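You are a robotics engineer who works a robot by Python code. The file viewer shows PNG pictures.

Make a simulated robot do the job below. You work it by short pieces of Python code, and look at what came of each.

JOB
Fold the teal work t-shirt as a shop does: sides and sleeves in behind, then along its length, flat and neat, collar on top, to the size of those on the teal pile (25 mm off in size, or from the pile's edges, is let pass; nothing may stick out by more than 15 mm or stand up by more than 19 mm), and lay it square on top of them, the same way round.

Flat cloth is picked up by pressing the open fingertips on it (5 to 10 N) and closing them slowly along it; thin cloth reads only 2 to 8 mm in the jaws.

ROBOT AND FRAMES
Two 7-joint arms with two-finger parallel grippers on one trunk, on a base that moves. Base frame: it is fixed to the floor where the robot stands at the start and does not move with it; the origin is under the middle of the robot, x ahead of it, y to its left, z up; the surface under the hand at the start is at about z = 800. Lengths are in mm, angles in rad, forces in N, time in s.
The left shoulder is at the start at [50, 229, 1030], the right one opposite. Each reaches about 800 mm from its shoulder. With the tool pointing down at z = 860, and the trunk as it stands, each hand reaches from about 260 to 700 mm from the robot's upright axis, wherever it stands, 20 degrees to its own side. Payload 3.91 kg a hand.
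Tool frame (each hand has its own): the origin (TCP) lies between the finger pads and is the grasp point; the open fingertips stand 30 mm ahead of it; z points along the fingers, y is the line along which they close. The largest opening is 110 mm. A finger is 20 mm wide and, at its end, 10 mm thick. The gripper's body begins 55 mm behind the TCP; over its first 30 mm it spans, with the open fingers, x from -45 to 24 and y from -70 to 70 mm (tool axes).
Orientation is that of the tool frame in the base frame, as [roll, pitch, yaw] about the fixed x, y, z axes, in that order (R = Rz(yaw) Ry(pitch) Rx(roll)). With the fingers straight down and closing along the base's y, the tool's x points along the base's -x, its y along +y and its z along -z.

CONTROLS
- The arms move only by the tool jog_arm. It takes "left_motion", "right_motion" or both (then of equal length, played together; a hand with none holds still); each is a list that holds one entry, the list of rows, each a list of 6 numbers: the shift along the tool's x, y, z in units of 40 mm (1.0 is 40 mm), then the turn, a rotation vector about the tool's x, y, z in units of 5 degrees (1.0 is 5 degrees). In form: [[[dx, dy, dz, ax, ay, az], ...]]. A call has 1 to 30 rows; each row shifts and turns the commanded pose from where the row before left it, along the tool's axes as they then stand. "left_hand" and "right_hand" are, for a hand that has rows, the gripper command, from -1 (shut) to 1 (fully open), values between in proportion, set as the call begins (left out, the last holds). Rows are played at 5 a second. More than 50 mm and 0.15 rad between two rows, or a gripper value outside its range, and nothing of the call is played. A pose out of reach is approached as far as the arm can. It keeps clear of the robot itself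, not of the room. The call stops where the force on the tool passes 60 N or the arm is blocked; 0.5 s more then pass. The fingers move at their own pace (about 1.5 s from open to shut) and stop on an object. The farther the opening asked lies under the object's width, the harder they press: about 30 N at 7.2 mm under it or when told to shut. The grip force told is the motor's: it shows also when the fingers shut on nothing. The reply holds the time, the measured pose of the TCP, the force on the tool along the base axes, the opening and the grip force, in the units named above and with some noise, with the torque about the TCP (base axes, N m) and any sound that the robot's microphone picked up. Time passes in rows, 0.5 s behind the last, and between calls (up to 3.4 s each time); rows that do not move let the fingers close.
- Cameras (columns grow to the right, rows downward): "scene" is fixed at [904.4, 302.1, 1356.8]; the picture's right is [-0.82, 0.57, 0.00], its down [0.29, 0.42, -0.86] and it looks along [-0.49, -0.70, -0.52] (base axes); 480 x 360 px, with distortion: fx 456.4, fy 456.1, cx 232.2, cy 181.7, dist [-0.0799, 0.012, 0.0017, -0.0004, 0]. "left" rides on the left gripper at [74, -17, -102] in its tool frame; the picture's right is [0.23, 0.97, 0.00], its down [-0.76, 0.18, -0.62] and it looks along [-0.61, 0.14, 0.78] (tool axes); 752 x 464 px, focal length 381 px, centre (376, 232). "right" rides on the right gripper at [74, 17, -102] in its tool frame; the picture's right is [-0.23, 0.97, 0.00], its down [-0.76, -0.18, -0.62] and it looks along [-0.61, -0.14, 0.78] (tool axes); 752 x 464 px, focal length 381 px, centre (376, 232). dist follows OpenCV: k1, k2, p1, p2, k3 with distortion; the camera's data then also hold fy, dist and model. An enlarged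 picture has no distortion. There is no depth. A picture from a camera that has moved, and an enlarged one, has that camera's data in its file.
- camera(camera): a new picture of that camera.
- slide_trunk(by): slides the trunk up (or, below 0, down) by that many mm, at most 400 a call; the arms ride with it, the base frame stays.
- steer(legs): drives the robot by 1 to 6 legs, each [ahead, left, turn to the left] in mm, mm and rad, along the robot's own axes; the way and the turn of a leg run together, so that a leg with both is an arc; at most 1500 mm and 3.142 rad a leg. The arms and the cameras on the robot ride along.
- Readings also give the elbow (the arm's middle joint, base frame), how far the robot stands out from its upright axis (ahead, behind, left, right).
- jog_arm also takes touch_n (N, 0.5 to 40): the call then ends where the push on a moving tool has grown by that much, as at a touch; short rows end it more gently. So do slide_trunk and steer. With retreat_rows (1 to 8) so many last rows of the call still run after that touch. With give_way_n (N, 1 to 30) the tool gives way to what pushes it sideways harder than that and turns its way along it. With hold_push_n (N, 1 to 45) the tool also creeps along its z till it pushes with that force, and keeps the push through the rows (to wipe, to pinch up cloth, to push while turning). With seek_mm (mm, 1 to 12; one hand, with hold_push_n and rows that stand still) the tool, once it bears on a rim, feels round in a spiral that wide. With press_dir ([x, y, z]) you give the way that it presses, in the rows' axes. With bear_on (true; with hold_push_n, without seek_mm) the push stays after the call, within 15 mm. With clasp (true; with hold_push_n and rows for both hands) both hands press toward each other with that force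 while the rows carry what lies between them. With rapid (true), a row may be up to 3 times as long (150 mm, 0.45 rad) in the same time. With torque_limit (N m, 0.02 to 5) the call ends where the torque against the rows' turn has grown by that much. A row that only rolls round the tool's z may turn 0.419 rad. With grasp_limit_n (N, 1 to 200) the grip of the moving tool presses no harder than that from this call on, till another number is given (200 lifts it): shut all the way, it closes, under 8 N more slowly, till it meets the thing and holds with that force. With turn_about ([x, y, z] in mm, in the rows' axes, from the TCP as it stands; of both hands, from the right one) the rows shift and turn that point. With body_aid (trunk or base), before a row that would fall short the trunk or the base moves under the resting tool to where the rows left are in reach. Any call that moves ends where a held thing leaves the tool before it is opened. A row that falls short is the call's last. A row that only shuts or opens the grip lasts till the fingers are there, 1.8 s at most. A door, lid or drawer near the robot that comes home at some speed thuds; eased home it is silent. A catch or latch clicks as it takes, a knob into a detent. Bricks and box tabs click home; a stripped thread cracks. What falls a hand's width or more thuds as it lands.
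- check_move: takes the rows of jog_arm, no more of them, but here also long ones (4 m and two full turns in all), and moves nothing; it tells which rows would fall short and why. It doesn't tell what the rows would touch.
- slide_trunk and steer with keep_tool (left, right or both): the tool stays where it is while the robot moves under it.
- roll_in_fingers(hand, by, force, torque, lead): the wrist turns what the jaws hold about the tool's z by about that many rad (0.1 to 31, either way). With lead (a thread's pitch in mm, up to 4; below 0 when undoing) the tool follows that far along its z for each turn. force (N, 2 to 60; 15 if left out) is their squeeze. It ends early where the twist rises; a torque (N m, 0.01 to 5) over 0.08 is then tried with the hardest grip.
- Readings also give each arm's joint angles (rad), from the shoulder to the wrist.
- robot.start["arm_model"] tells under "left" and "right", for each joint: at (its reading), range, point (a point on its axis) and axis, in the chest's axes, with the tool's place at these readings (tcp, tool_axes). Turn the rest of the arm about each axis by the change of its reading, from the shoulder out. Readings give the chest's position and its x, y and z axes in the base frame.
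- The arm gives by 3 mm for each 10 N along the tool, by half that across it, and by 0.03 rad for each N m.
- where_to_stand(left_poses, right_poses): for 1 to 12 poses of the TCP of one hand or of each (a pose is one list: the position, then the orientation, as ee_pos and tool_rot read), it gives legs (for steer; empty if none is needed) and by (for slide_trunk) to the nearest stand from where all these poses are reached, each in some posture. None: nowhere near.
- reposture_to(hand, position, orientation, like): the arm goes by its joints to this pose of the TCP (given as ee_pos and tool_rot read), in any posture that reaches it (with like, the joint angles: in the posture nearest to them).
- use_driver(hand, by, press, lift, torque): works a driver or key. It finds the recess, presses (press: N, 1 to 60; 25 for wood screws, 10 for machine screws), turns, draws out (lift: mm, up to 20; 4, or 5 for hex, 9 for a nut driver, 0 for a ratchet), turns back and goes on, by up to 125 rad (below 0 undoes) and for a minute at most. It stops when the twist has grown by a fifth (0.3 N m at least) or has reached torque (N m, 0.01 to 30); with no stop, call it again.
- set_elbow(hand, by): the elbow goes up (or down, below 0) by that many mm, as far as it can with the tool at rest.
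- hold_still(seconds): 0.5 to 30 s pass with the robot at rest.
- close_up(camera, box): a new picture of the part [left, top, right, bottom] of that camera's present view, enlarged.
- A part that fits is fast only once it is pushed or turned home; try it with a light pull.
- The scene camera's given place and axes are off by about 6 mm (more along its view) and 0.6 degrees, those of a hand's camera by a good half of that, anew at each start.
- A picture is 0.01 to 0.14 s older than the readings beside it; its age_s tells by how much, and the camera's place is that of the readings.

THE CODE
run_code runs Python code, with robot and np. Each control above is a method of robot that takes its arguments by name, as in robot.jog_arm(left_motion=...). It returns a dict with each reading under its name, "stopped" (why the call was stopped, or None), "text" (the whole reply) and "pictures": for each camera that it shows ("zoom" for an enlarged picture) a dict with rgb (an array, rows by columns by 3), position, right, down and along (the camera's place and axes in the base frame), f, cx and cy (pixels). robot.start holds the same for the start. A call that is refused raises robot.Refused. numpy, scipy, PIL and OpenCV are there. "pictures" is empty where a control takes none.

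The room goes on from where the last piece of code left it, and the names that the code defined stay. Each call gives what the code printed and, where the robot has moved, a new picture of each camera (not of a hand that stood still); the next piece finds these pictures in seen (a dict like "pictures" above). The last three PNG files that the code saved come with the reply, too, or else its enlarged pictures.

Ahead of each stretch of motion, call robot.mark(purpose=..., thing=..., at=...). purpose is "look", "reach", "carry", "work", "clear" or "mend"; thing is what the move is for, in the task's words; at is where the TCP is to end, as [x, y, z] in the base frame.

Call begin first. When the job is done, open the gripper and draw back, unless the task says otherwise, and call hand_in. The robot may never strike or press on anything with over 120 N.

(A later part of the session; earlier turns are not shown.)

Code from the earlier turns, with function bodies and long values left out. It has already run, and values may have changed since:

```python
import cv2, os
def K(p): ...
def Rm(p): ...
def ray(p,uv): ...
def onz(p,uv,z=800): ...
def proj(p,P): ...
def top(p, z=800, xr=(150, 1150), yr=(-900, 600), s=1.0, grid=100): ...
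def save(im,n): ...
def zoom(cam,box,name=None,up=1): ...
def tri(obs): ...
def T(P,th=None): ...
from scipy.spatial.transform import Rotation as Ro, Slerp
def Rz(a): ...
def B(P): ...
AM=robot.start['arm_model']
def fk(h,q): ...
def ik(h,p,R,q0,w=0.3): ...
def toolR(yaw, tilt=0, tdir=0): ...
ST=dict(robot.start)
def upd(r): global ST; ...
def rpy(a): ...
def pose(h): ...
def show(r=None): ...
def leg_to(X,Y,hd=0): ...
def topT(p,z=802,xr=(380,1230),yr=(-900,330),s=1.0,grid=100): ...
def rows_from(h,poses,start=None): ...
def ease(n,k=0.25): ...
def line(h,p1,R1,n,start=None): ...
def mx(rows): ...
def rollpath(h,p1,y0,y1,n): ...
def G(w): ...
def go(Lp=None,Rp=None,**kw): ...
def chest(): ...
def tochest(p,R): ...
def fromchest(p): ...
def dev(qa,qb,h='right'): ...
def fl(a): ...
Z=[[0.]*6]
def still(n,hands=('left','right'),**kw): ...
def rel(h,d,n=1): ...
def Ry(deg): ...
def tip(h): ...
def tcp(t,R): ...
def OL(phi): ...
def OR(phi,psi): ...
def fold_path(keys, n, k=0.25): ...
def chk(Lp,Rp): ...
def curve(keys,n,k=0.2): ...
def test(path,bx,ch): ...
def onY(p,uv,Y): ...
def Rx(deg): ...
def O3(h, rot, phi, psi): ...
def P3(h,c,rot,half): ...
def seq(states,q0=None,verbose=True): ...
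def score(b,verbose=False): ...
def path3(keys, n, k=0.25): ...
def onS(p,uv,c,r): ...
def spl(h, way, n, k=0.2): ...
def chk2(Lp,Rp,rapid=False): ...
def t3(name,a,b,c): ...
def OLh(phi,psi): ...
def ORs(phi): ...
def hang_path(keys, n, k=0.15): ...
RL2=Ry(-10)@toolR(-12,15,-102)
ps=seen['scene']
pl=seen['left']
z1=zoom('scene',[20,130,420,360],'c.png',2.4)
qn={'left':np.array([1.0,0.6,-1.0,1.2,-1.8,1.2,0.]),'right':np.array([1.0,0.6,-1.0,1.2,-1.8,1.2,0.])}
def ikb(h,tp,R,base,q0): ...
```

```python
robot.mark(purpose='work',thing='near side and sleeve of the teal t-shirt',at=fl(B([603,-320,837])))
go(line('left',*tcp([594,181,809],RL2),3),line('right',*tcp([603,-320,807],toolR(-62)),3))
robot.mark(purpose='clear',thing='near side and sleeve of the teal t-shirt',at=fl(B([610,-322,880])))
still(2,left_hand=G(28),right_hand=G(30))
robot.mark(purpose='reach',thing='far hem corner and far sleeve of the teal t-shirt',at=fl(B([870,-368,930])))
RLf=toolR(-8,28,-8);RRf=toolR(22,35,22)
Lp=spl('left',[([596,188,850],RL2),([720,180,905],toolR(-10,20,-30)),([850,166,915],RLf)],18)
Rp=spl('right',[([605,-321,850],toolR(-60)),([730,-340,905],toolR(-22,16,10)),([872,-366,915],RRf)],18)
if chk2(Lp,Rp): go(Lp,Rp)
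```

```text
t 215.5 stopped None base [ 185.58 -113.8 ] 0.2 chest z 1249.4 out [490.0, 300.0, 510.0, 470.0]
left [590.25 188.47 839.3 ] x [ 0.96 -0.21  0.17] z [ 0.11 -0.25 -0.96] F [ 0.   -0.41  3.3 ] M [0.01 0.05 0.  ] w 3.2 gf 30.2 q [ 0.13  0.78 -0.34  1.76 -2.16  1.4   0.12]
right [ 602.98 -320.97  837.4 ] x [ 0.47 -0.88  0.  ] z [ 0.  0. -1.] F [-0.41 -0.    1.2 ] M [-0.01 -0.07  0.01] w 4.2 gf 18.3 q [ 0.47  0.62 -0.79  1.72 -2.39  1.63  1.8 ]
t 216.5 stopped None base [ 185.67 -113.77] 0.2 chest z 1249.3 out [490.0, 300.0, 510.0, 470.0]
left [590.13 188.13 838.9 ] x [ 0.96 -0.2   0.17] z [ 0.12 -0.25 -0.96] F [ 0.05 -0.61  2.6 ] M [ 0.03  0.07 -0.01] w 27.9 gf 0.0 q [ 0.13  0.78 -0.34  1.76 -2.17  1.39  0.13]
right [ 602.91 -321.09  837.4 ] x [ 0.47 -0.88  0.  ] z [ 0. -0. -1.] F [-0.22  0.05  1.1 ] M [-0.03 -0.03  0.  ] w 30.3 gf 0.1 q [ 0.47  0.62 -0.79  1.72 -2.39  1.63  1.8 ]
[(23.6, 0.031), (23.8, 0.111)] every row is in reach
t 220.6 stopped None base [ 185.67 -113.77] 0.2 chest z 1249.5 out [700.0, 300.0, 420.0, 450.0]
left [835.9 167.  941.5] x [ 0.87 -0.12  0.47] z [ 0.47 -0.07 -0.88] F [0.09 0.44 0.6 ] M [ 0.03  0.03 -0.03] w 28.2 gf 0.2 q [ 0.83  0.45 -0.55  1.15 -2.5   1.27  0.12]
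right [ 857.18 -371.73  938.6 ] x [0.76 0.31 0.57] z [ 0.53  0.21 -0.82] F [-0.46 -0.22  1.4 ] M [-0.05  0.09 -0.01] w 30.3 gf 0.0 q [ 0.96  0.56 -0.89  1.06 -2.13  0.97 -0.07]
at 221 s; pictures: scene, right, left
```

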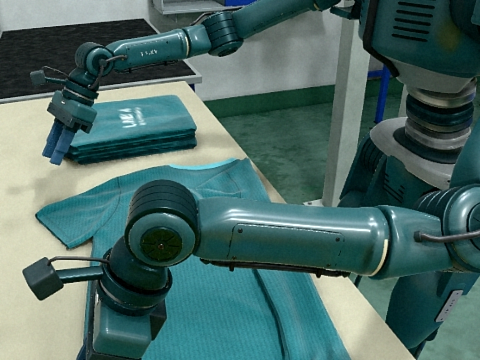

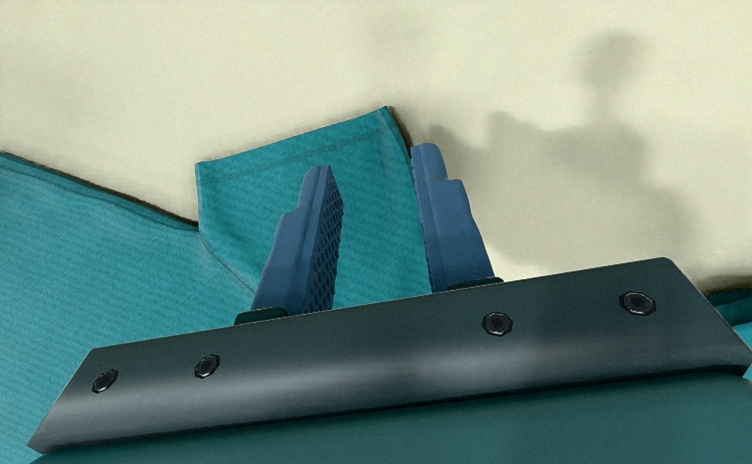

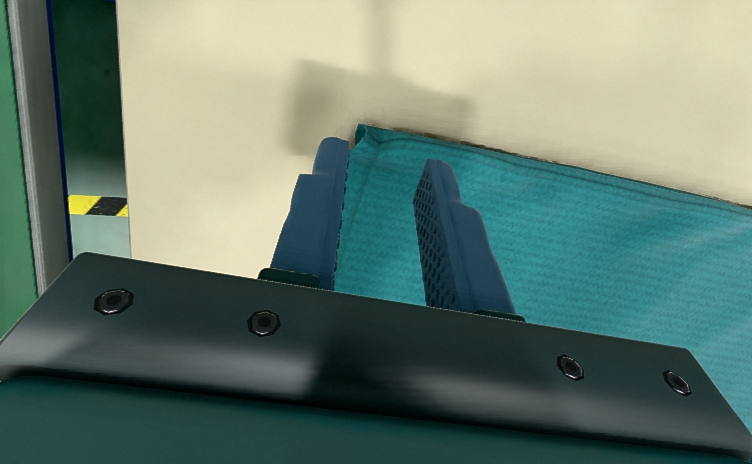

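```python
ps=seen['scene'];pr=seen['right'];pl=seen['left']
z1=zoom('scene',[20,140,290,270],'c.png',2.4)
save(np.hstack([topT(pl,z=802,xr=(700,1000),yr=(-60,300),s=2,grid=50),topT(pr,z=804,xr=(700,1000),yr=(-460,-150),s=2,grid=50)]),'a.png')
zl=zoom('left',[320,100,440,180]);zr=zoom('right',[320,80,460,200])
save(np.vstack([cv2.resize(zl['rgb'],(752,464)),cv2.resize(zr['rgb'],(752,464))]),'b.png')
print(T(onz(pl,[[358,124],[352,170],[460,140],[750,207]],801)))
print(T(onz(pr,[[387,106],[408,146],[196,163],[198,226],[2,152]],804)))
x,e=tri([(ps,(35,215)),(pr,(387,106))]);print(T(x),e)
```

```text
[[ 878.66  166.91  801.  ]
 [ 847.89  169.42  801.  ]
 [ 872.91   95.32  801.  ]
 [ 837.37 -144.86  801.  ]]
[[ 924.16 -348.34  804.  ]
 [ 900.59 -367.39  804.  ]
 [ 862.44 -218.39  804.  ]
 [ 817.39 -226.86  804.  ]
 [ 842.23  -57.33  804.  ]]
[ 923.19 -349.1   809.2 ] [0.2, 0.2]
at 221 s; pictures: c.png, a.png, b.png
```

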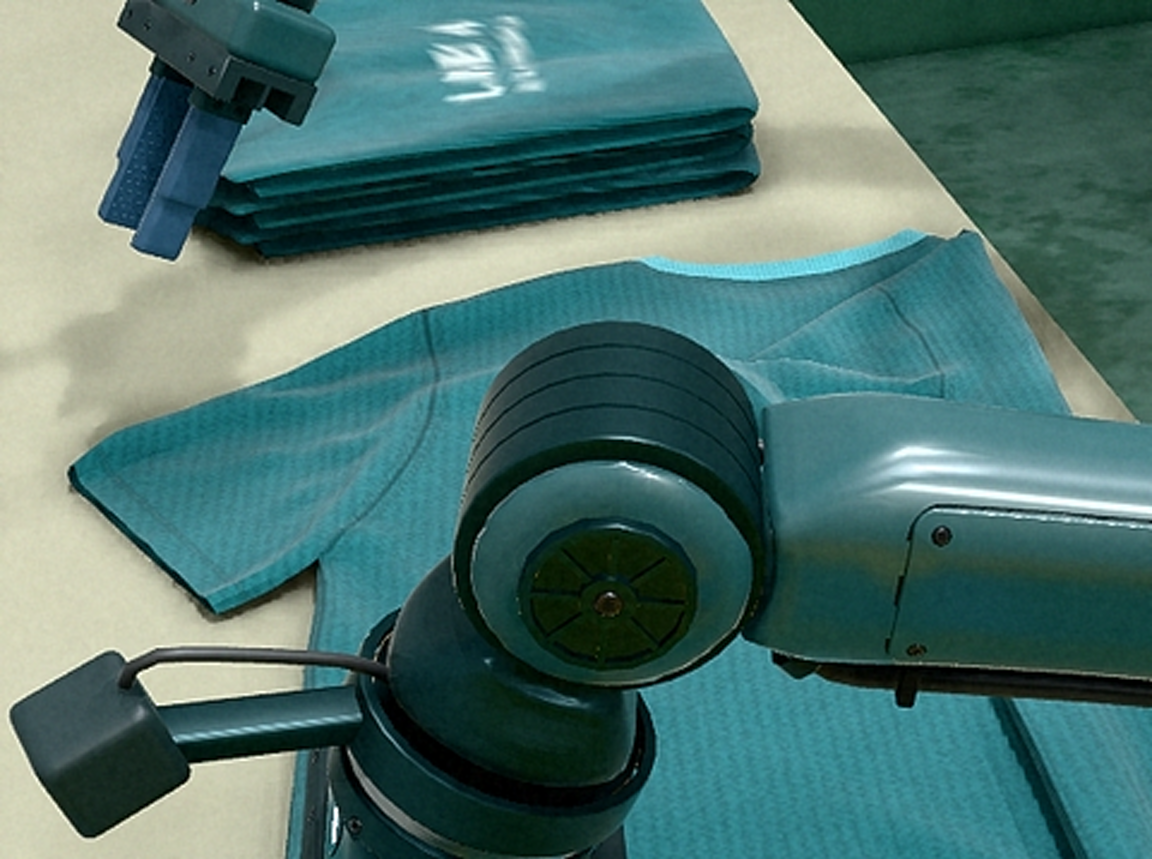

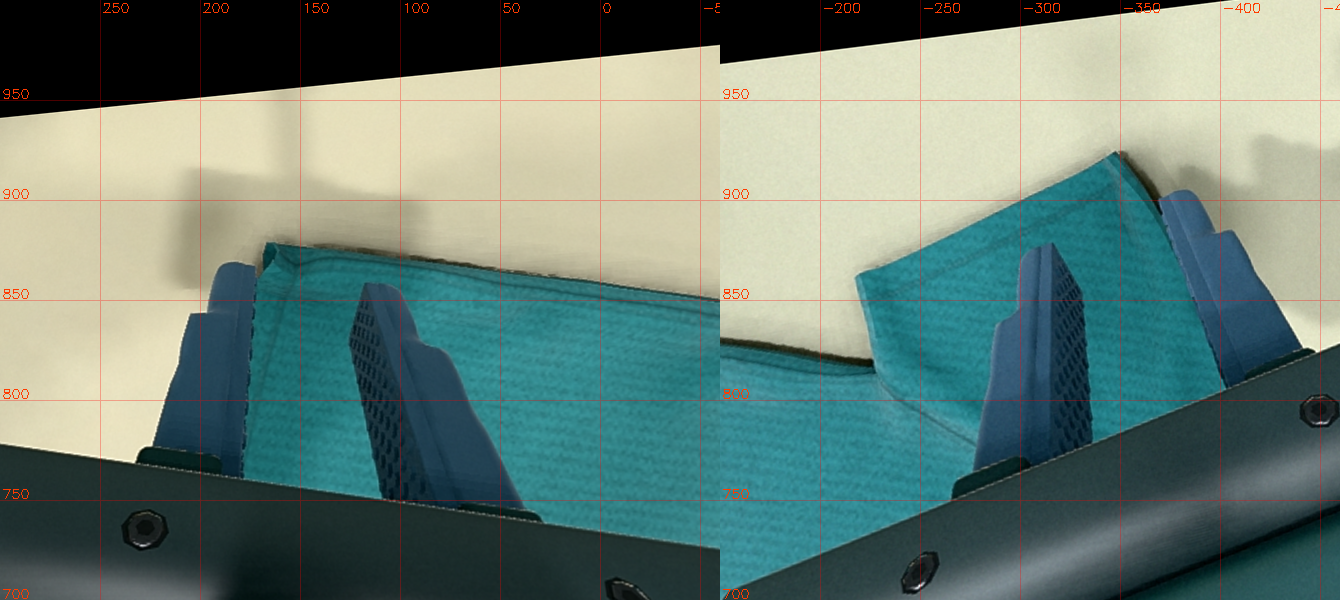

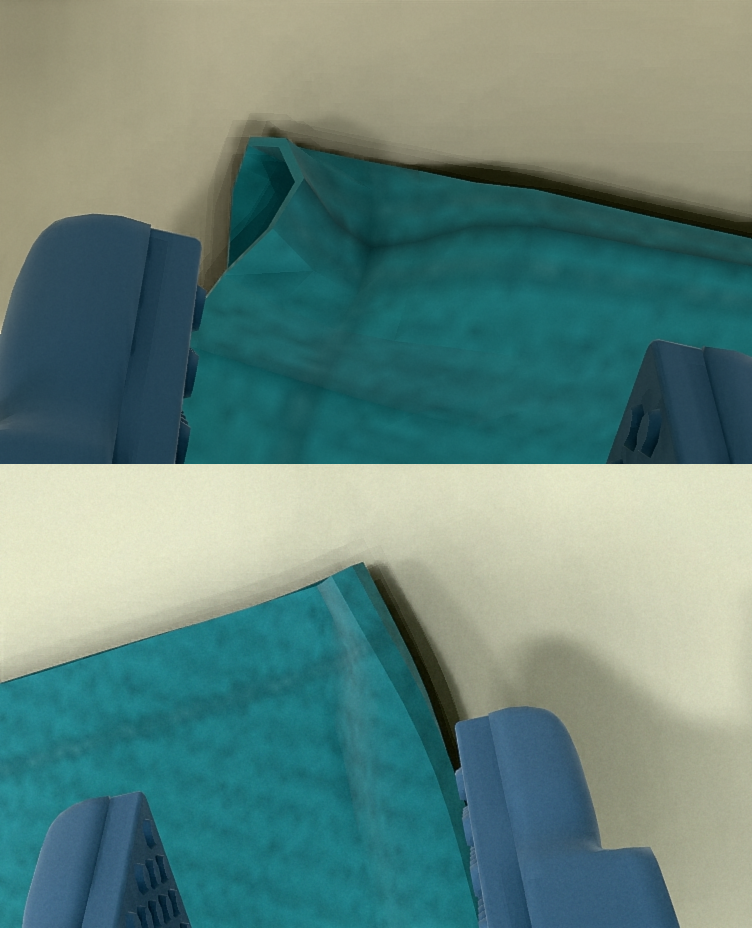

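```python
robot.mark(purpose='reach',thing='far hem corner and far sleeve of the teal t-shirt',at=fl(B([887,-359,826])))
upd(robot.slide_trunk(by=-75));show()
def lean(R,a):  # turn about the horizontal axis across the closing line so that the fingers point toward +tool y by a degrees
    y=R[:,1].copy();ax=np.cross([0,0,-1.],y);ax/=np.linalg.norm(ax)
    return Ro.from_rotvec(ax*np.radians(a)).as_matrix()@R
RLf=lean(toolR(-7,26,-7),3);RRf=lean(toolR(28,34,28),-3)
print(RLf,RRf)
Lp=spl('left',[([864,158,822],RLf),([866,157,808],RLf)],6)
Rp=spl('right',[([899,-353,822],RRf),([902,-351,807],RRf)],6)
if chk2(Lp,Rp): go(Lp,Rp,left_hand=G(40),right_hand=G(44))
```

```text
t 222.0 stopped None base [ 185.58 -113.8 ] 0.2 chest z 1174.6 out [700.0, 300.0, 420.0, 450.0]
left [835.75 167.16 867.6 ] x [ 0.87 -0.12  0.47] z [ 0.47 -0.07 -0.88] F [0.41 0.42 0.8 ] M [ 0.04  0.08 -0.01] w 28.2 gf 0.0 q [ 0.82  0.44 -0.52  1.15 -2.51  1.28  0.11]
right [ 856.73 -372.37  864.5 ] x [0.76 0.3  0.57] z [ 0.53  0.21 -0.82] F [ 0.08 -0.29  1.5 ] M [-0.06  0.14  0.02] w 30.3 gf 0.1 q [ 0.95  0.56 -0.87  1.06 -2.14  0.98 -0.07]
[[ 0.89 -0.12  0.43]
 [-0.09 -0.99 -0.1 ]
 [ 0.44  0.05 -0.9 ]] [[ 0.75  0.47  0.47]
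 [ 0.36 -0.88  0.3 ]
 [ 0.56 -0.05 -0.83]]
[(8.3, 0.019), (10.1, 0.032)] every row is in reach
t 223.7 stopped None base [ 185.67 -113.77] 0.2 chest z 1174.5 out [740.0, 300.0, 390.0, 390.0]
left [852.78 159.3  834.4 ] x [ 0.89 -0.09  0.44] z [ 0.43 -0.1  -0.9 ] F [0.31 0.39 1.  ] M [ 0.04  0.08 -0.03] w 40.1 gf 0.1 q [ 0.88  0.36 -0.53  0.92 -2.48  1.19  0.04]
right [ 887.77 -359.84  830.8 ] x [0.74 0.37 0.56] z [ 0.47  0.31 -0.83] F [-0.17 -0.15  1.1 ] M [-0.07  0.07  0.  ] w 44.2 gf 0.0 q [ 1.06  0.34 -0.83  0.57 -1.94  0.92 -0.52]
at 224 s; pictures: scene, right, left
```

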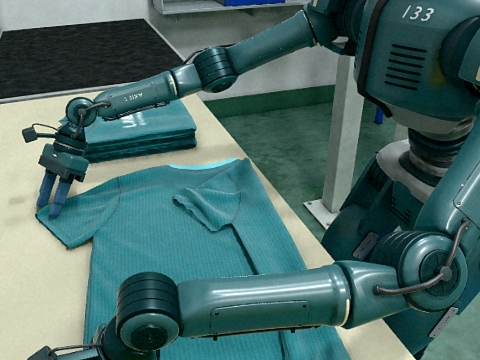

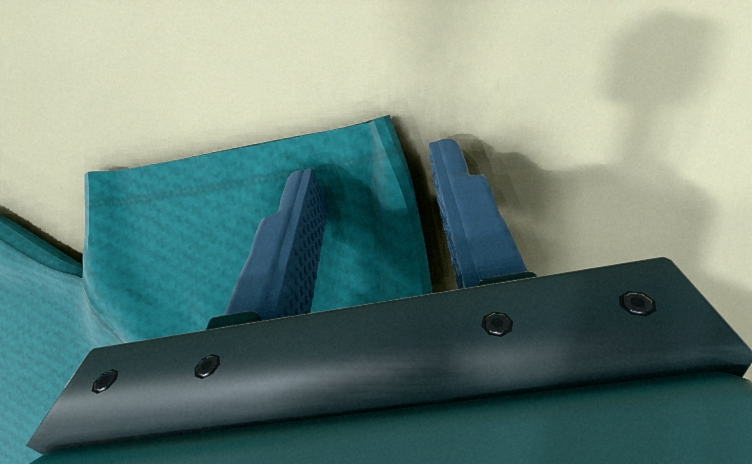

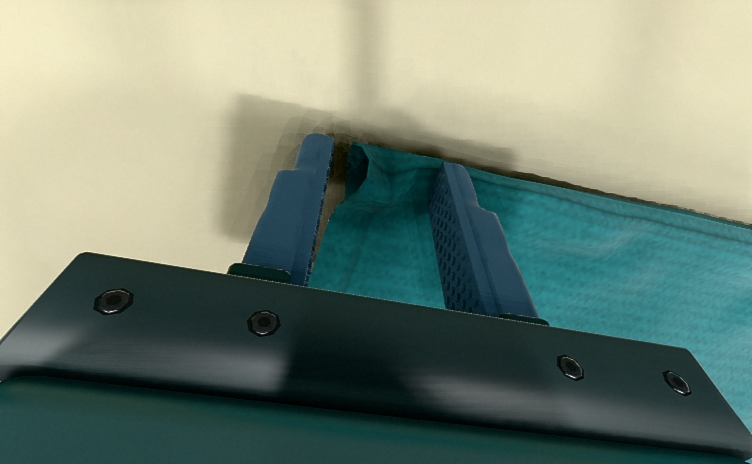

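```python
ps=seen['scene'];pr=seen['right'];pl=seen['left']
z1=zoom('scene',[155,145,275,245],'c.png',2.4)
z2=zoom('scene',[20,130,330,300])
save(topT(z2,z=805,xr=(380,980),yr=(-520,0),s=1.8,grid=50),'b.png')
```

```text
at 224 s; pictures: c.png, b.png
```

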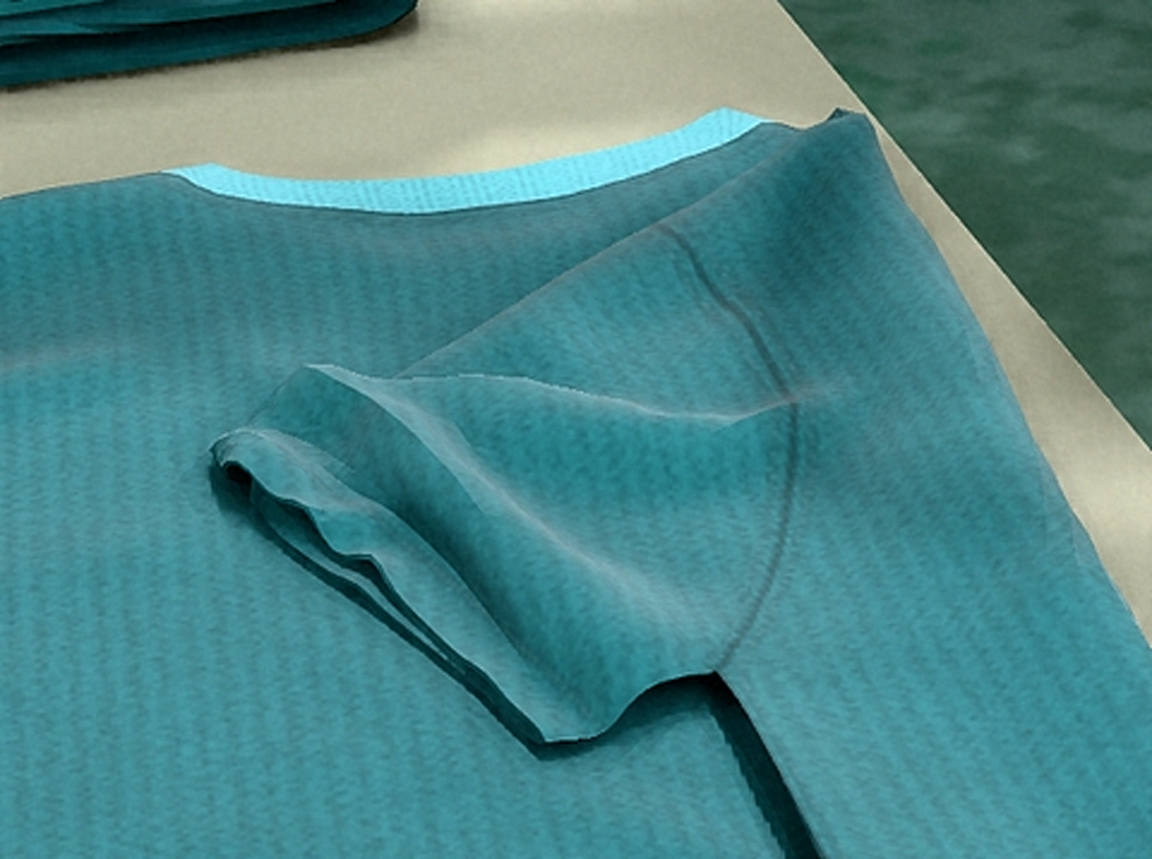

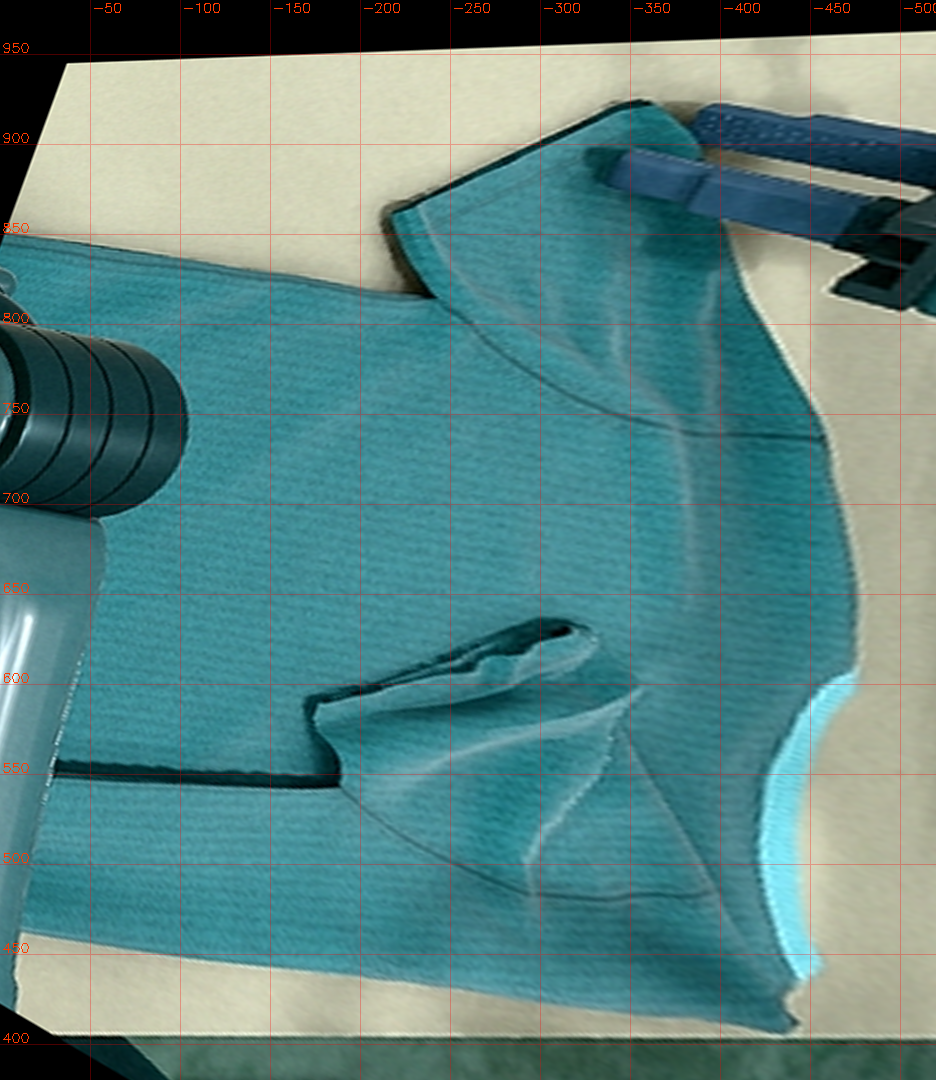

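```python
robot.mark(purpose='mend',thing='ridge in the near sleeve of the teal t-shirt',at=fl(B([612,-245,862])))
Rs=toolR(19)
Rp=spl('right',[([890,-358,842],RRf),([760,-305,875],toolR(23,16,23)),([613,-245,834],Rs)],14)
if chk2(None,Rp): go(None,Rp,right_hand=G(68))
```

```text
[(31.6, 0.063)] every row is in reach
t 227.0 stopped None base [ 185.67 -113.77] 0.2 chest z 1175.0 out [710.0, 300.0, 390.0, 450.0]
left [852.63 159.47 834.2 ] x [ 0.89 -0.09  0.44] z [ 0.43 -0.1  -0.9 ] F [0.09 0.44 0.8 ] M [ 0.04  0.02 -0.02] w 40.1 gf 0.1 q [ 0.88  0.36 -0.53  0.92 -2.48  1.18  0.04]
right [ 613.84 -244.05  863.1 ] x [0.95 0.32 0.  ] z [ 0. -0. -1.] F [-0.38 -0.51  1.1 ] M [ 0.02 -0.05 -0.02] w 68.2 gf 0.1 q [ 0.87  0.57 -1.08  1.81 -2.12  1.76  0.72]
at 227 s; pictures: scene, right
```

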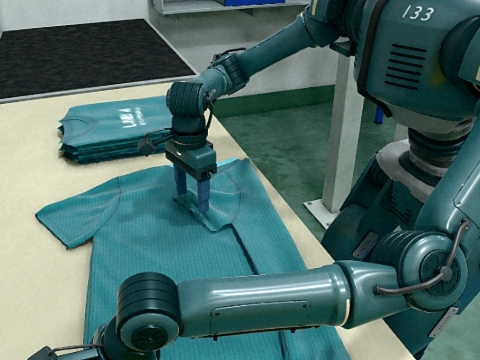

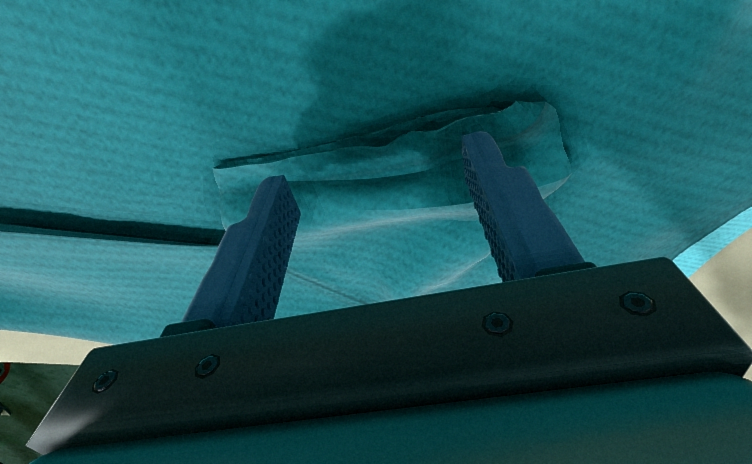

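```python
ps=seen['scene'];pr=seen['right']
save(topT(pr,z=806,xr=(480,760),yr=(-420,-100),s=2.5,grid=50),'a.png')
```

```text
at 227 s; pictures: a.png
```

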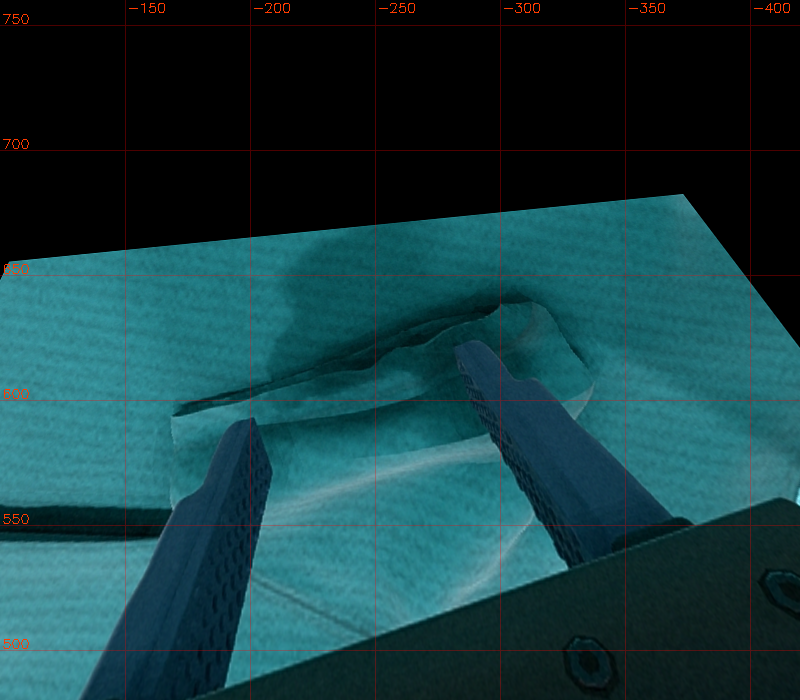

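```python
robot.mark(purpose='mend',thing='ridge in the near sleeve of the teal t-shirt',at=fl(B([634,-250,832])))
go(None,spl('right',[([613,-256,820],Rs),([613,-257,803.5],Rs)],4))
p,R=pose('right')
go(None,[(p,R)]*2+line('right',p+[21,7,0],toolR(25),7),hold_push_n=3.5)
z1=zoom('scene',[155,145,275,245],'c.png',2.4)
```

```text
t 228.2 stopped None base [ 185.67 -113.77] 0.2 chest z 1175.1 out [710.0, 300.0, 390.0, 460.0]
left [852.61 159.57 834.3 ] x [ 0.89 -0.09  0.44] z [ 0.43 -0.1  -0.9 ] F [0.16 0.56 0.7 ] M [ 0.01  0.03 -0.03] w 40.1 gf 0.0 q [ 0.88  0.36 -0.53  0.92 -2.48  1.18  0.04]
right [ 612.32 -256.85  834.1 ] x [ 0.95  0.33 -0.  ] z [-0.01 -0.   -1.  ] F [-0.63 -0.37  1.8 ] M [-0.01 -0.05 -0.01] w 68.2 gf 0.1 q [ 0.83  0.6  -1.1   1.78 -2.15  1.69  0.68]
t 230.4 stopped None base [ 185.67 -113.77] 0.2 chest z 1175.1 out [710.0, 300.0, 390.0, 450.0]
left [852.51 159.54 834.3 ] x [ 0.89 -0.09  0.44] z [ 0.43 -0.1  -0.9 ] F [0.41 0.42 0.8 ] M [ 0.04  0.08 -0.02] w 40.1 gf 0.1 q [ 0.88  0.36 -0.53  0.92 -2.48  1.18  0.04]
right [ 633.74 -249.82  832.2 ] x [0.91 0.42 0.  ] z [-0.  0. -1.] F [-2.35 -0.51  3.9 ] M [-0.07 -0.04 -0.04] w 68.2 gf 0.0 q [ 0.87  0.55 -1.12  1.69 -2.15  1.66  0.54]
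at 231 s; pictures: scene, right, c.png
```

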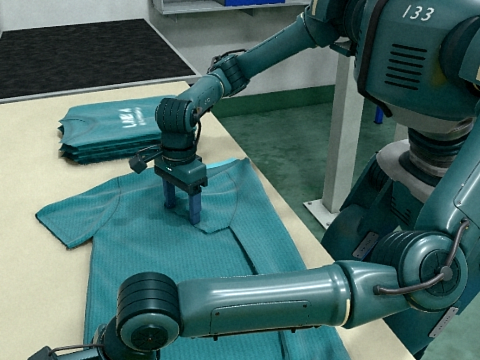

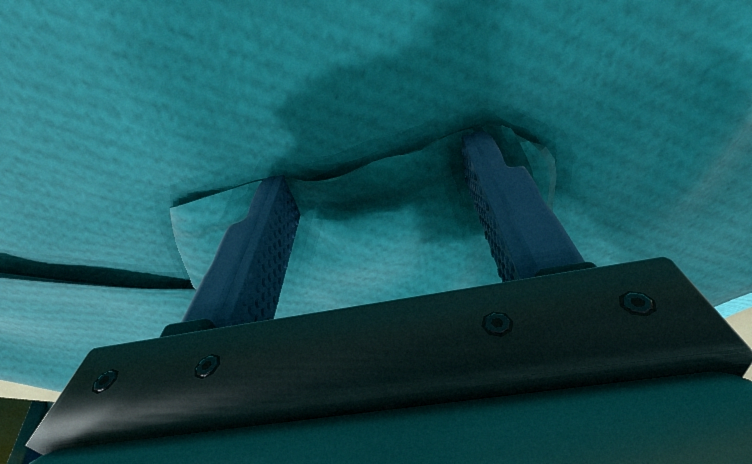

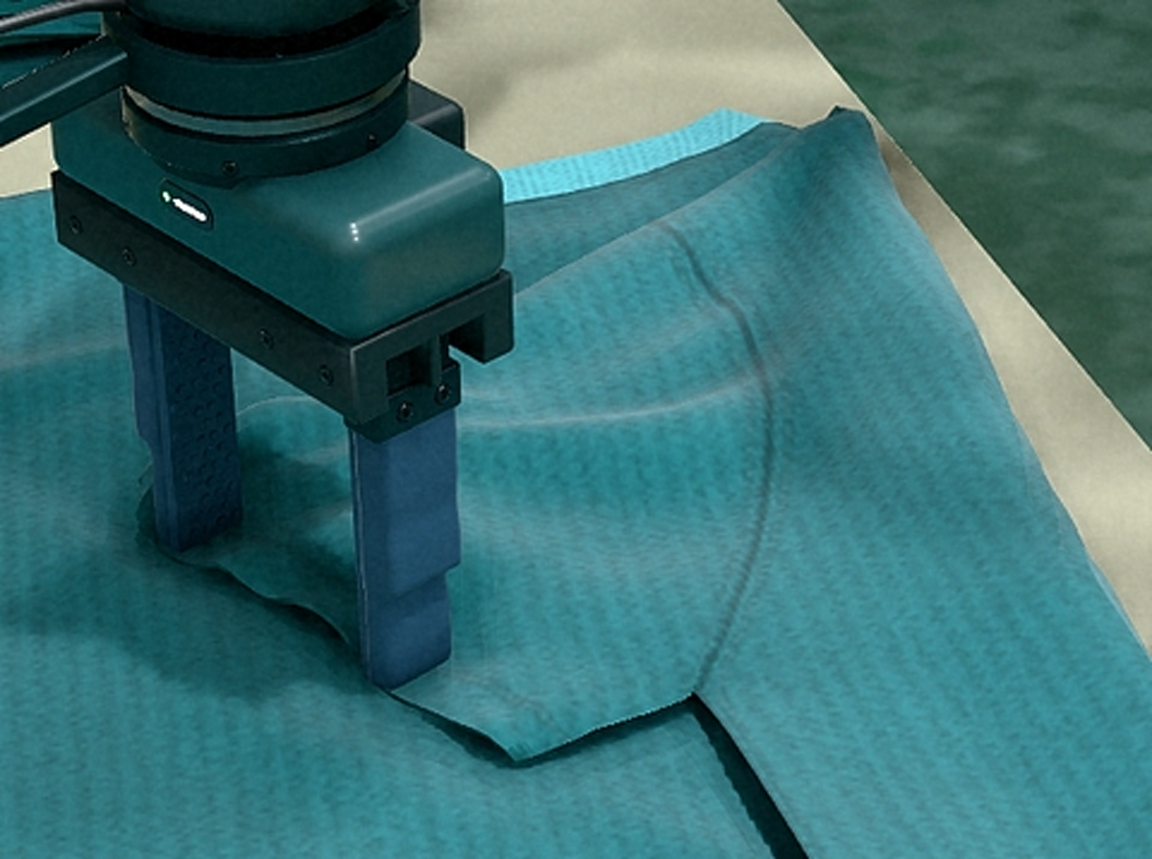

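```python
robot.mark(purpose='reach',thing='far sleeve of the teal t-shirt',at=fl(B([710,-285,895])))
Rp=spl('right',[([637,-250,830],toolR(25)),([715,-283,868],toolR(26,10,26))],7)
go(None,Rp,right_hand=G(44))
z1=zoom('scene',[155,145,275,245],'c.png',2.4)
```

```text
t 232.5 stopped None base [ 185.67 -113.77] 0.2 chest z 1175.0 out [710.0, 300.0, 390.0, 470.0]
left [852.61 159.57 834.3 ] x [ 0.89 -0.09  0.44] z [ 0.43 -0.1  -0.9 ] F [0.14 0.24 0.8 ] M [ 0.06  0.05 -0.01] w 40.1 gf 0.1 q [ 0.88  0.36 -0.53  0.92 -2.48  1.18  0.04]
right [ 710.17 -285.4   897.  ] x [0.89 0.43 0.18] z [ 0.16  0.07 -0.98] F [-0.46 -0.22  1.  ] M [-0.02 -0.04 -0.02] w 44.2 gf 0.0 q [ 0.99  0.61 -1.02  1.6  -2.11  1.59  0.36]
at 232 s; pictures: scene, right, c.png
```

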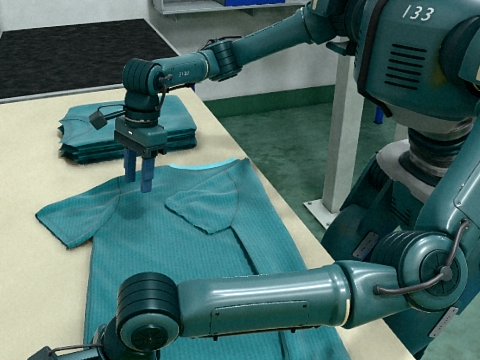

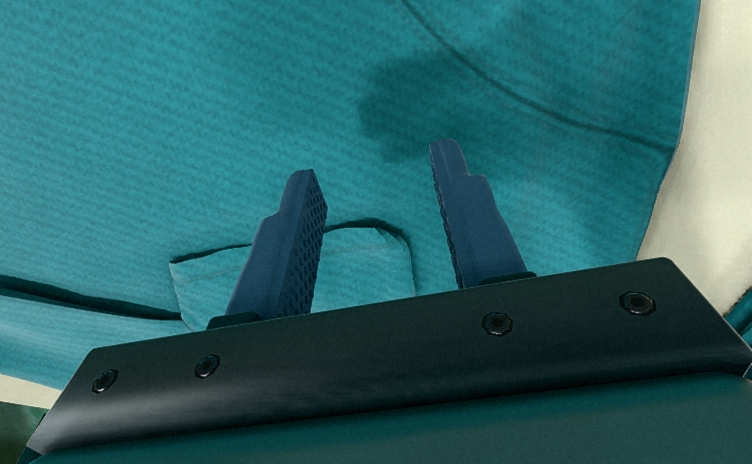

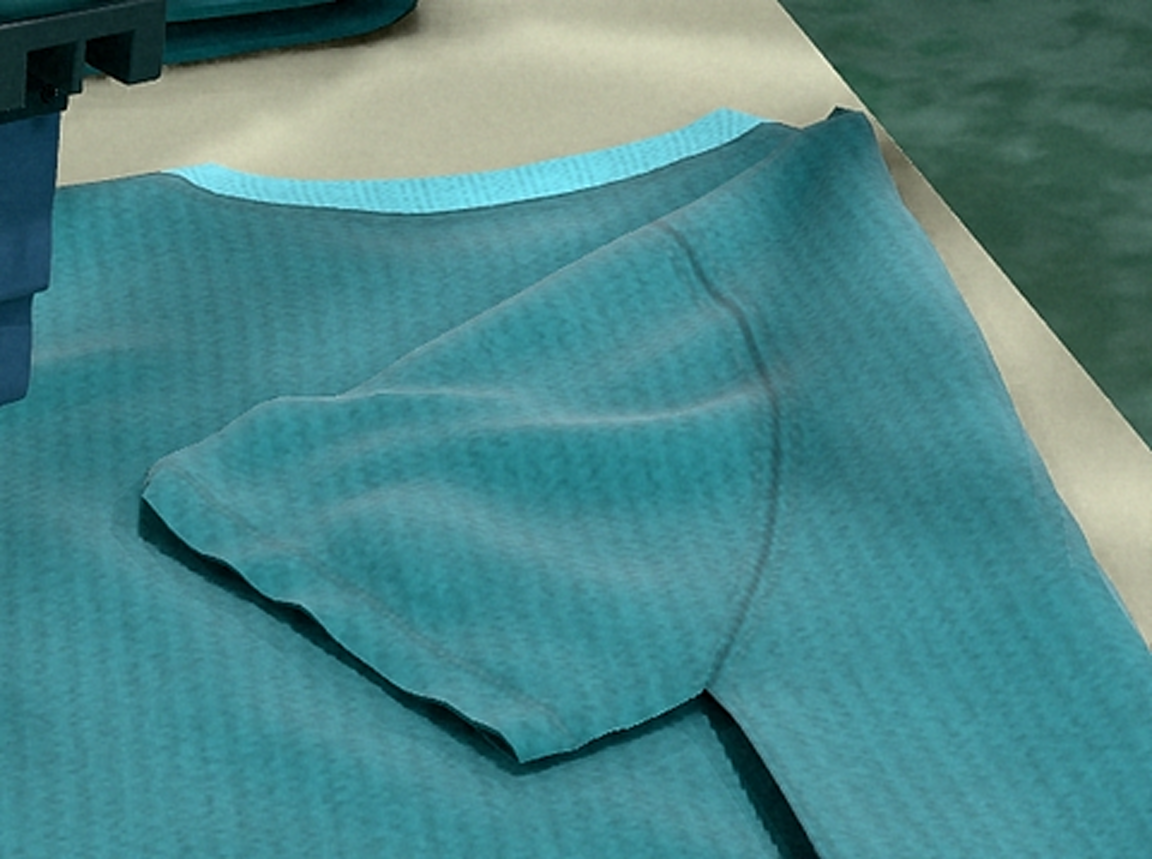

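```python
robot.mark(purpose='reach',thing='far hem corner and far sleeve of the teal t-shirt',at=fl(B([887,-359,826])))
Rp=spl('right',[([850,-336,852],toolR(28,28,28)),([897,-352,822],RRf),([901,-351,804],RRf)],12)
Lp=line('left',*tcp([865,156,805],RLf),12)
if chk2(Lp,Rp): go(Lp,Rp)
def press(h,n=4,f=7):
    R=pose(h)[1]
    return still(n,hands=(h,),hold_push_n=f,press_dir=fl(R.T@np.array([0,0,-1.])))
press('left');press('right')
print(tip('left'),tip('right'))
```

```text
[(0.3, 0.0), (23.8, 0.046)] every row is in reach
t 235.2 stopped None base [ 185.67 -113.77] 0.2 chest z 1175.0 out [740.0, 300.0, 390.0, 390.0]
left [853.17 158.99 832.2 ] x [ 0.89 -0.09  0.44] z [ 0.43 -0.1  -0.9 ] F [0.11 0.75 1.7 ] M [ 0.    0.07 -0.04] w 40.1 gf 0.1 q [ 0.88  0.35 -0.54  0.91 -2.48  1.18  0.04]
right [ 886.52 -358.61  828.9 ] x [0.74 0.37 0.56] z [ 0.47  0.31 -0.83] F [-0.41 -0.    1.2 ] M [-0.09  0.06 -0.03] w 44.2 gf 0.2 q [ 1.06  0.35 -0.86  0.58 -1.92  0.91 -0.51]
t 236.2 stopped None base [ 185.58 -113.8 ] 0.2 chest z 1175.1 out [740.0, 300.0, 390.0, 390.0]
left [853.08 158.97 832.  ] x [ 0.89 -0.09  0.44] z [ 0.43 -0.1  -0.9 ] F [-1.78  0.88  7.1 ] M [0.13 0.07 0.  ] w 40.1 gf 0.0 q [ 0.88  0.35 -0.54  0.91 -2.49  1.17  0.04]
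right [ 885.63 -359.57  829.  ] x [0.74 0.37 0.56] z [ 0.47  0.3  -0.83] F [-0.34 -0.29  1.1 ] M [-0.05  0.06  0.  ] w 44.2 gf 0.0 q [ 1.06  0.35 -0.86  0.58 -1.92  0.91 -0.5 ]
t 237.3 stopped None base [ 185.67 -113.77] 0.2 chest z 1175.1 out [740.0, 300.0, 390.0, 390.0]
left [852.98 158.94 832.  ] x [ 0.89 -0.09  0.44] z [ 0.44 -0.1  -0.89] F [-0.42  0.41  6.3 ] M [ 0.09  0.03 -0.02] w 40.1 gf 0.1 q [ 0.88  0.35 -0.54  0.9  -2.49  1.17  0.04]
right [ 886.02 -359.06  826.3 ] x [0.74 0.37 0.56] z [ 0.48  0.3  -0.83] F [-1.82 -0.16  6.3 ] M [-0.1  -0.03 -0.03] w 44.0 gf 0.1 q [ 1.06  0.35 -0.86  0.57 -1.92  0.9  -0.51]
[866.04 155.97 805.16] [ 900.28 -349.92  801.54]
at 237 s; pictures: scene, right
```

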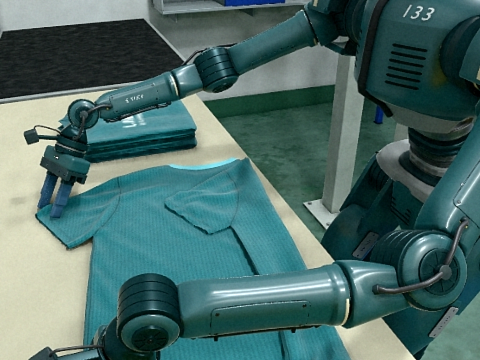

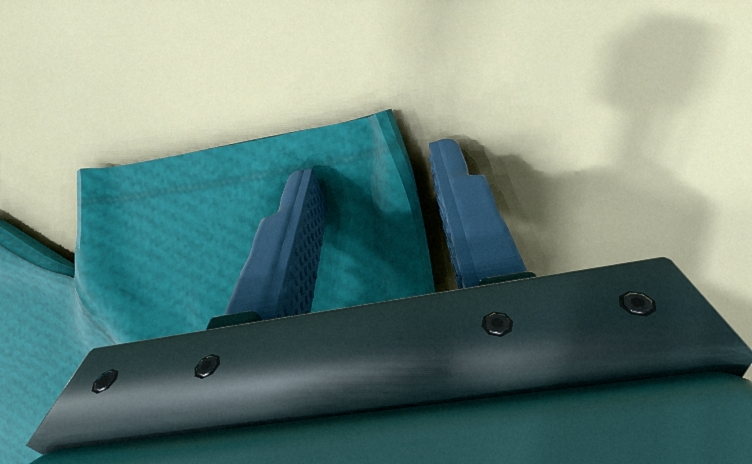

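```python
robot.mark(purpose='reach',thing='far hem corner and far sleeve of the teal t-shirt',at=fl(B([878,-343,826])))
dL=np.array([-0.12,-0.99,0]);dR=np.array([-0.47,0.88,0])
for wl,wr in [(31,34),(22,24),(13,14)]:
    upd(robot.jog_arm(left_motion=[rel('left',dL*4.5+[0,0,-0.25])],right_motion=[rel('right',dR*5+[0,0,-0.25])],left_hand=G(wl),right_hand=G(wr)))
    print(ST['left_force'],ST['right_force'],ST['left_grip_width'],ST['right_grip_width'])
upd(robot.jog_arm(left_motion=[rel('left',dL*3)+Z*2],right_motion=[rel('right',dR*3)+Z*2],left_hand=-1,right_hand=-1));show()
```

```text
[1.3, 2.8, 6.3] [-0.3, -3.3, 6.7] 30.8 34.2
[0.6, 1.4, 6.7] [-0.7, -2.3, 6.3] 20.9 23.8
[1.0, 3.7, 7.9] [-0.8, -2.8, 7.0] 15.3 13.6
t 240.7 stopped None base [ 185.67 -113.77] 0.2 chest z 1175.1 out [720.0, 300.0, 390.0, 400.0]
left [851.35 144.16 832.3 ] x [ 0.89 -0.09  0.45] z [ 0.44 -0.1  -0.89] F [1.85 4.   7.2 ] M [ 0.08 -0.01 -0.02] w 4.9 gf 5.0 q [ 0.86  0.34 -0.55  0.94 -2.51  1.17  0.09]
right [ 878.62 -344.14  826.9 ] x [0.74 0.36 0.56] z [ 0.48  0.3  -0.82] F [ 0.02 -2.06  7.9 ] M [-0.07  0.01 -0.01] w 2.9 gf 29.6 q [ 1.02  0.38 -0.89  0.69 -1.96  0.9  -0.41]
at 241 s; pictures: scene, right, left
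```

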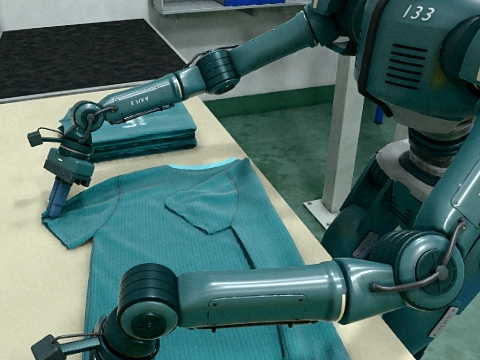

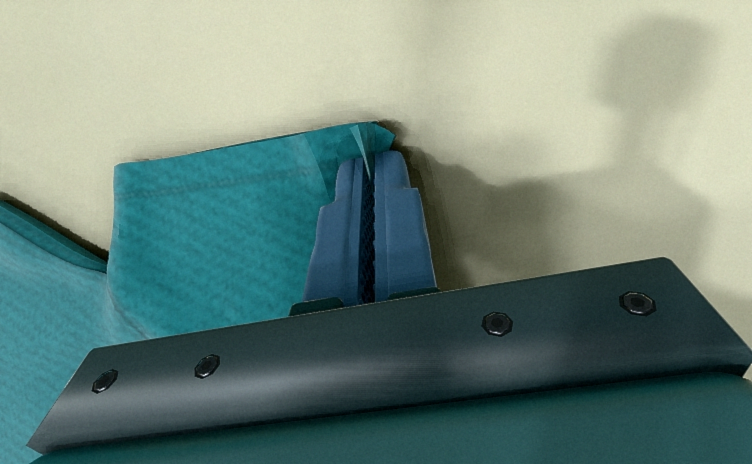

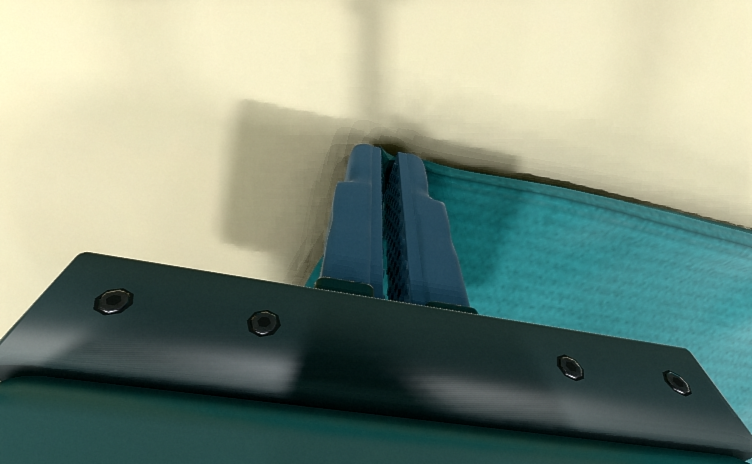

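```python
uS=np.array([0.135,0.991,0]);vS=np.array([0.991,-0.135,0])
tL0=tip('left');tR0=tip('right');print(tL0,tR0)
rL,rR=98.5,196.5
def fkey(c,hh,yl,yr,tlL,tlR,dt,z0L=803,z0R=800):
    pL=tL0-vS*rL*(1-c)+uS*dt;pL[2]=z0L+hh*rL
    pR=tR0-vS*rR*(1-c)-uS*dt*0.3;pR[2]=z0R+hh*rR
    return (pL,toolR(yl,tlL,-8)),(pR,toolR(yr,tlR,10))
K1=[fkey(0.85,0.25,-22,37,24,30,1),fkey(0.5,0.62,-55,56,20,20,4),fkey(0.0,0.85,-92,82,15,12,6)]
K2=[fkey(-0.38,0.78,-115,100,15,12,6),fkey(-0.72,0.5,-135,116,15,12,6,808,806),fkey(-0.93,0.2,-146,125,15,12,5,810,810)]
Lp=spl('left',[k[0] for k in K1+K2],26);Rp=spl('right',[k[1] for k in K1+K2],26)
chk2(Lp,Rp)
for k in K1+K2: print(k[0][0],k[1][0])
def spl2(Ks,n,k=0.2):
    # both hands through the same keys at the same times
    from scipy.interpolate import PchipInterpolator
    out=[];Ps=[];Rss=[];d=0
    for i,h in enumerate(('left','right')):
        P=np.array([tip(h)]+[np.array(w[i][0],float) for w in Ks]);Rs=Ro.from_matrix([pose(h)[1]]+[w[i][1] for w in Ks])
        ang=(Rs[1:]*Rs[:-1].inv()).magnitude()
        d=np.maximum(d,np.hypot(np.linalg.norm(np.diff(P,axis=0),axis=1),250*ang)+1e-3);Ps.append(P);Rss.append(Rs)
    d=np.cumsum(np.r_[0,d]);d/=d[-1]
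    for P,Rs in zip(Ps,Rss):
        f=PchipInterpolator(d,P);sl=Slerp(d,Rs)
        out.append([tcp(f(s),sl(min(s,1)).as_matrix()) for s in ease(n,k)])
    return out
Lp,Rp=spl2(K1,15);chk2(Lp,Rp)
zl=zoom('left',[320,110,470,210],'a.png')
```

```text
[864.65 141.29 805.56] [ 892.96 -335.03  802.17]
[(13.7, 0.113), (25.1, 0.102)] every row is in reach
[850.14 144.28 827.62] [ 863.71 -331.35  849.12]
[816.38 151.91 864.07] [ 795.43 -322.95  921.83]
[767.85 160.54 886.73] [ 697.98 -310.28  967.02]
[730.75 165.59 879.83] [ 623.99 -300.2   953.27]
[697.56 170.11 857.25] [ 557.78 -291.18  904.25]
[676.93 171.91 829.7 ] [ 516.92 -285.32  849.3 ]
[(11.1, 0.124), (22.0, 0.108)] every row is in reach
at 241 s; pictures: scene, a.png
```

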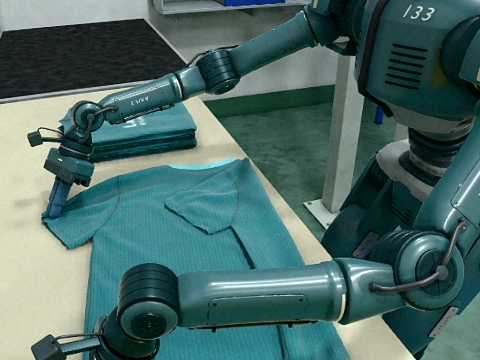

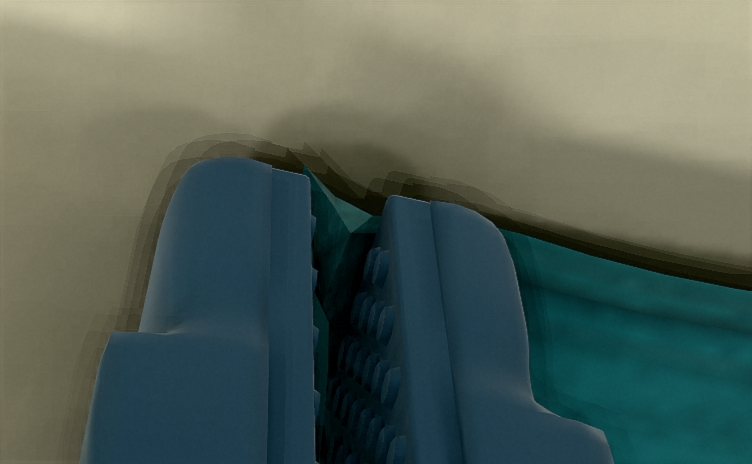

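```python
robot.mark(purpose='work',thing='far side and sleeve of the teal t-shirt',at=fl(B([500,-284,845])))
go(Lp,Rp)
z1=zoom('scene',[20,100,360,360],'c.png',2.4)
```

```text
t 244.4 stopped None base [ 185.67 -113.77] 0.2 chest z 1176.0 out [620.0, 300.0, 480.0, 500.0]
left [760.21 160.41 911.7 ] x [-0.04 -1.    0.03] z [ 0.25 -0.04 -0.97] F [ 0.08 -0.29 -0.1 ] M [-0.01  0.01  0.04] w 2.6 gf 30.1 q [ 0.94  0.66 -0.8   1.43 -2.2   1.57 -1.11]
right [ 691.46 -311.15  993.1 ] x [0.13 0.99 0.07] z [ 0.2   0.04 -0.98] F [-0.24  0.14  0.9 ] M [ 0.01 -0.02 -0.04] w 2.7 gf 30.1 q [ 1.23  0.76 -1.11  1.77 -1.92  1.68 -0.53]
at 244 s; pictures: scene, right, left, c.png
```

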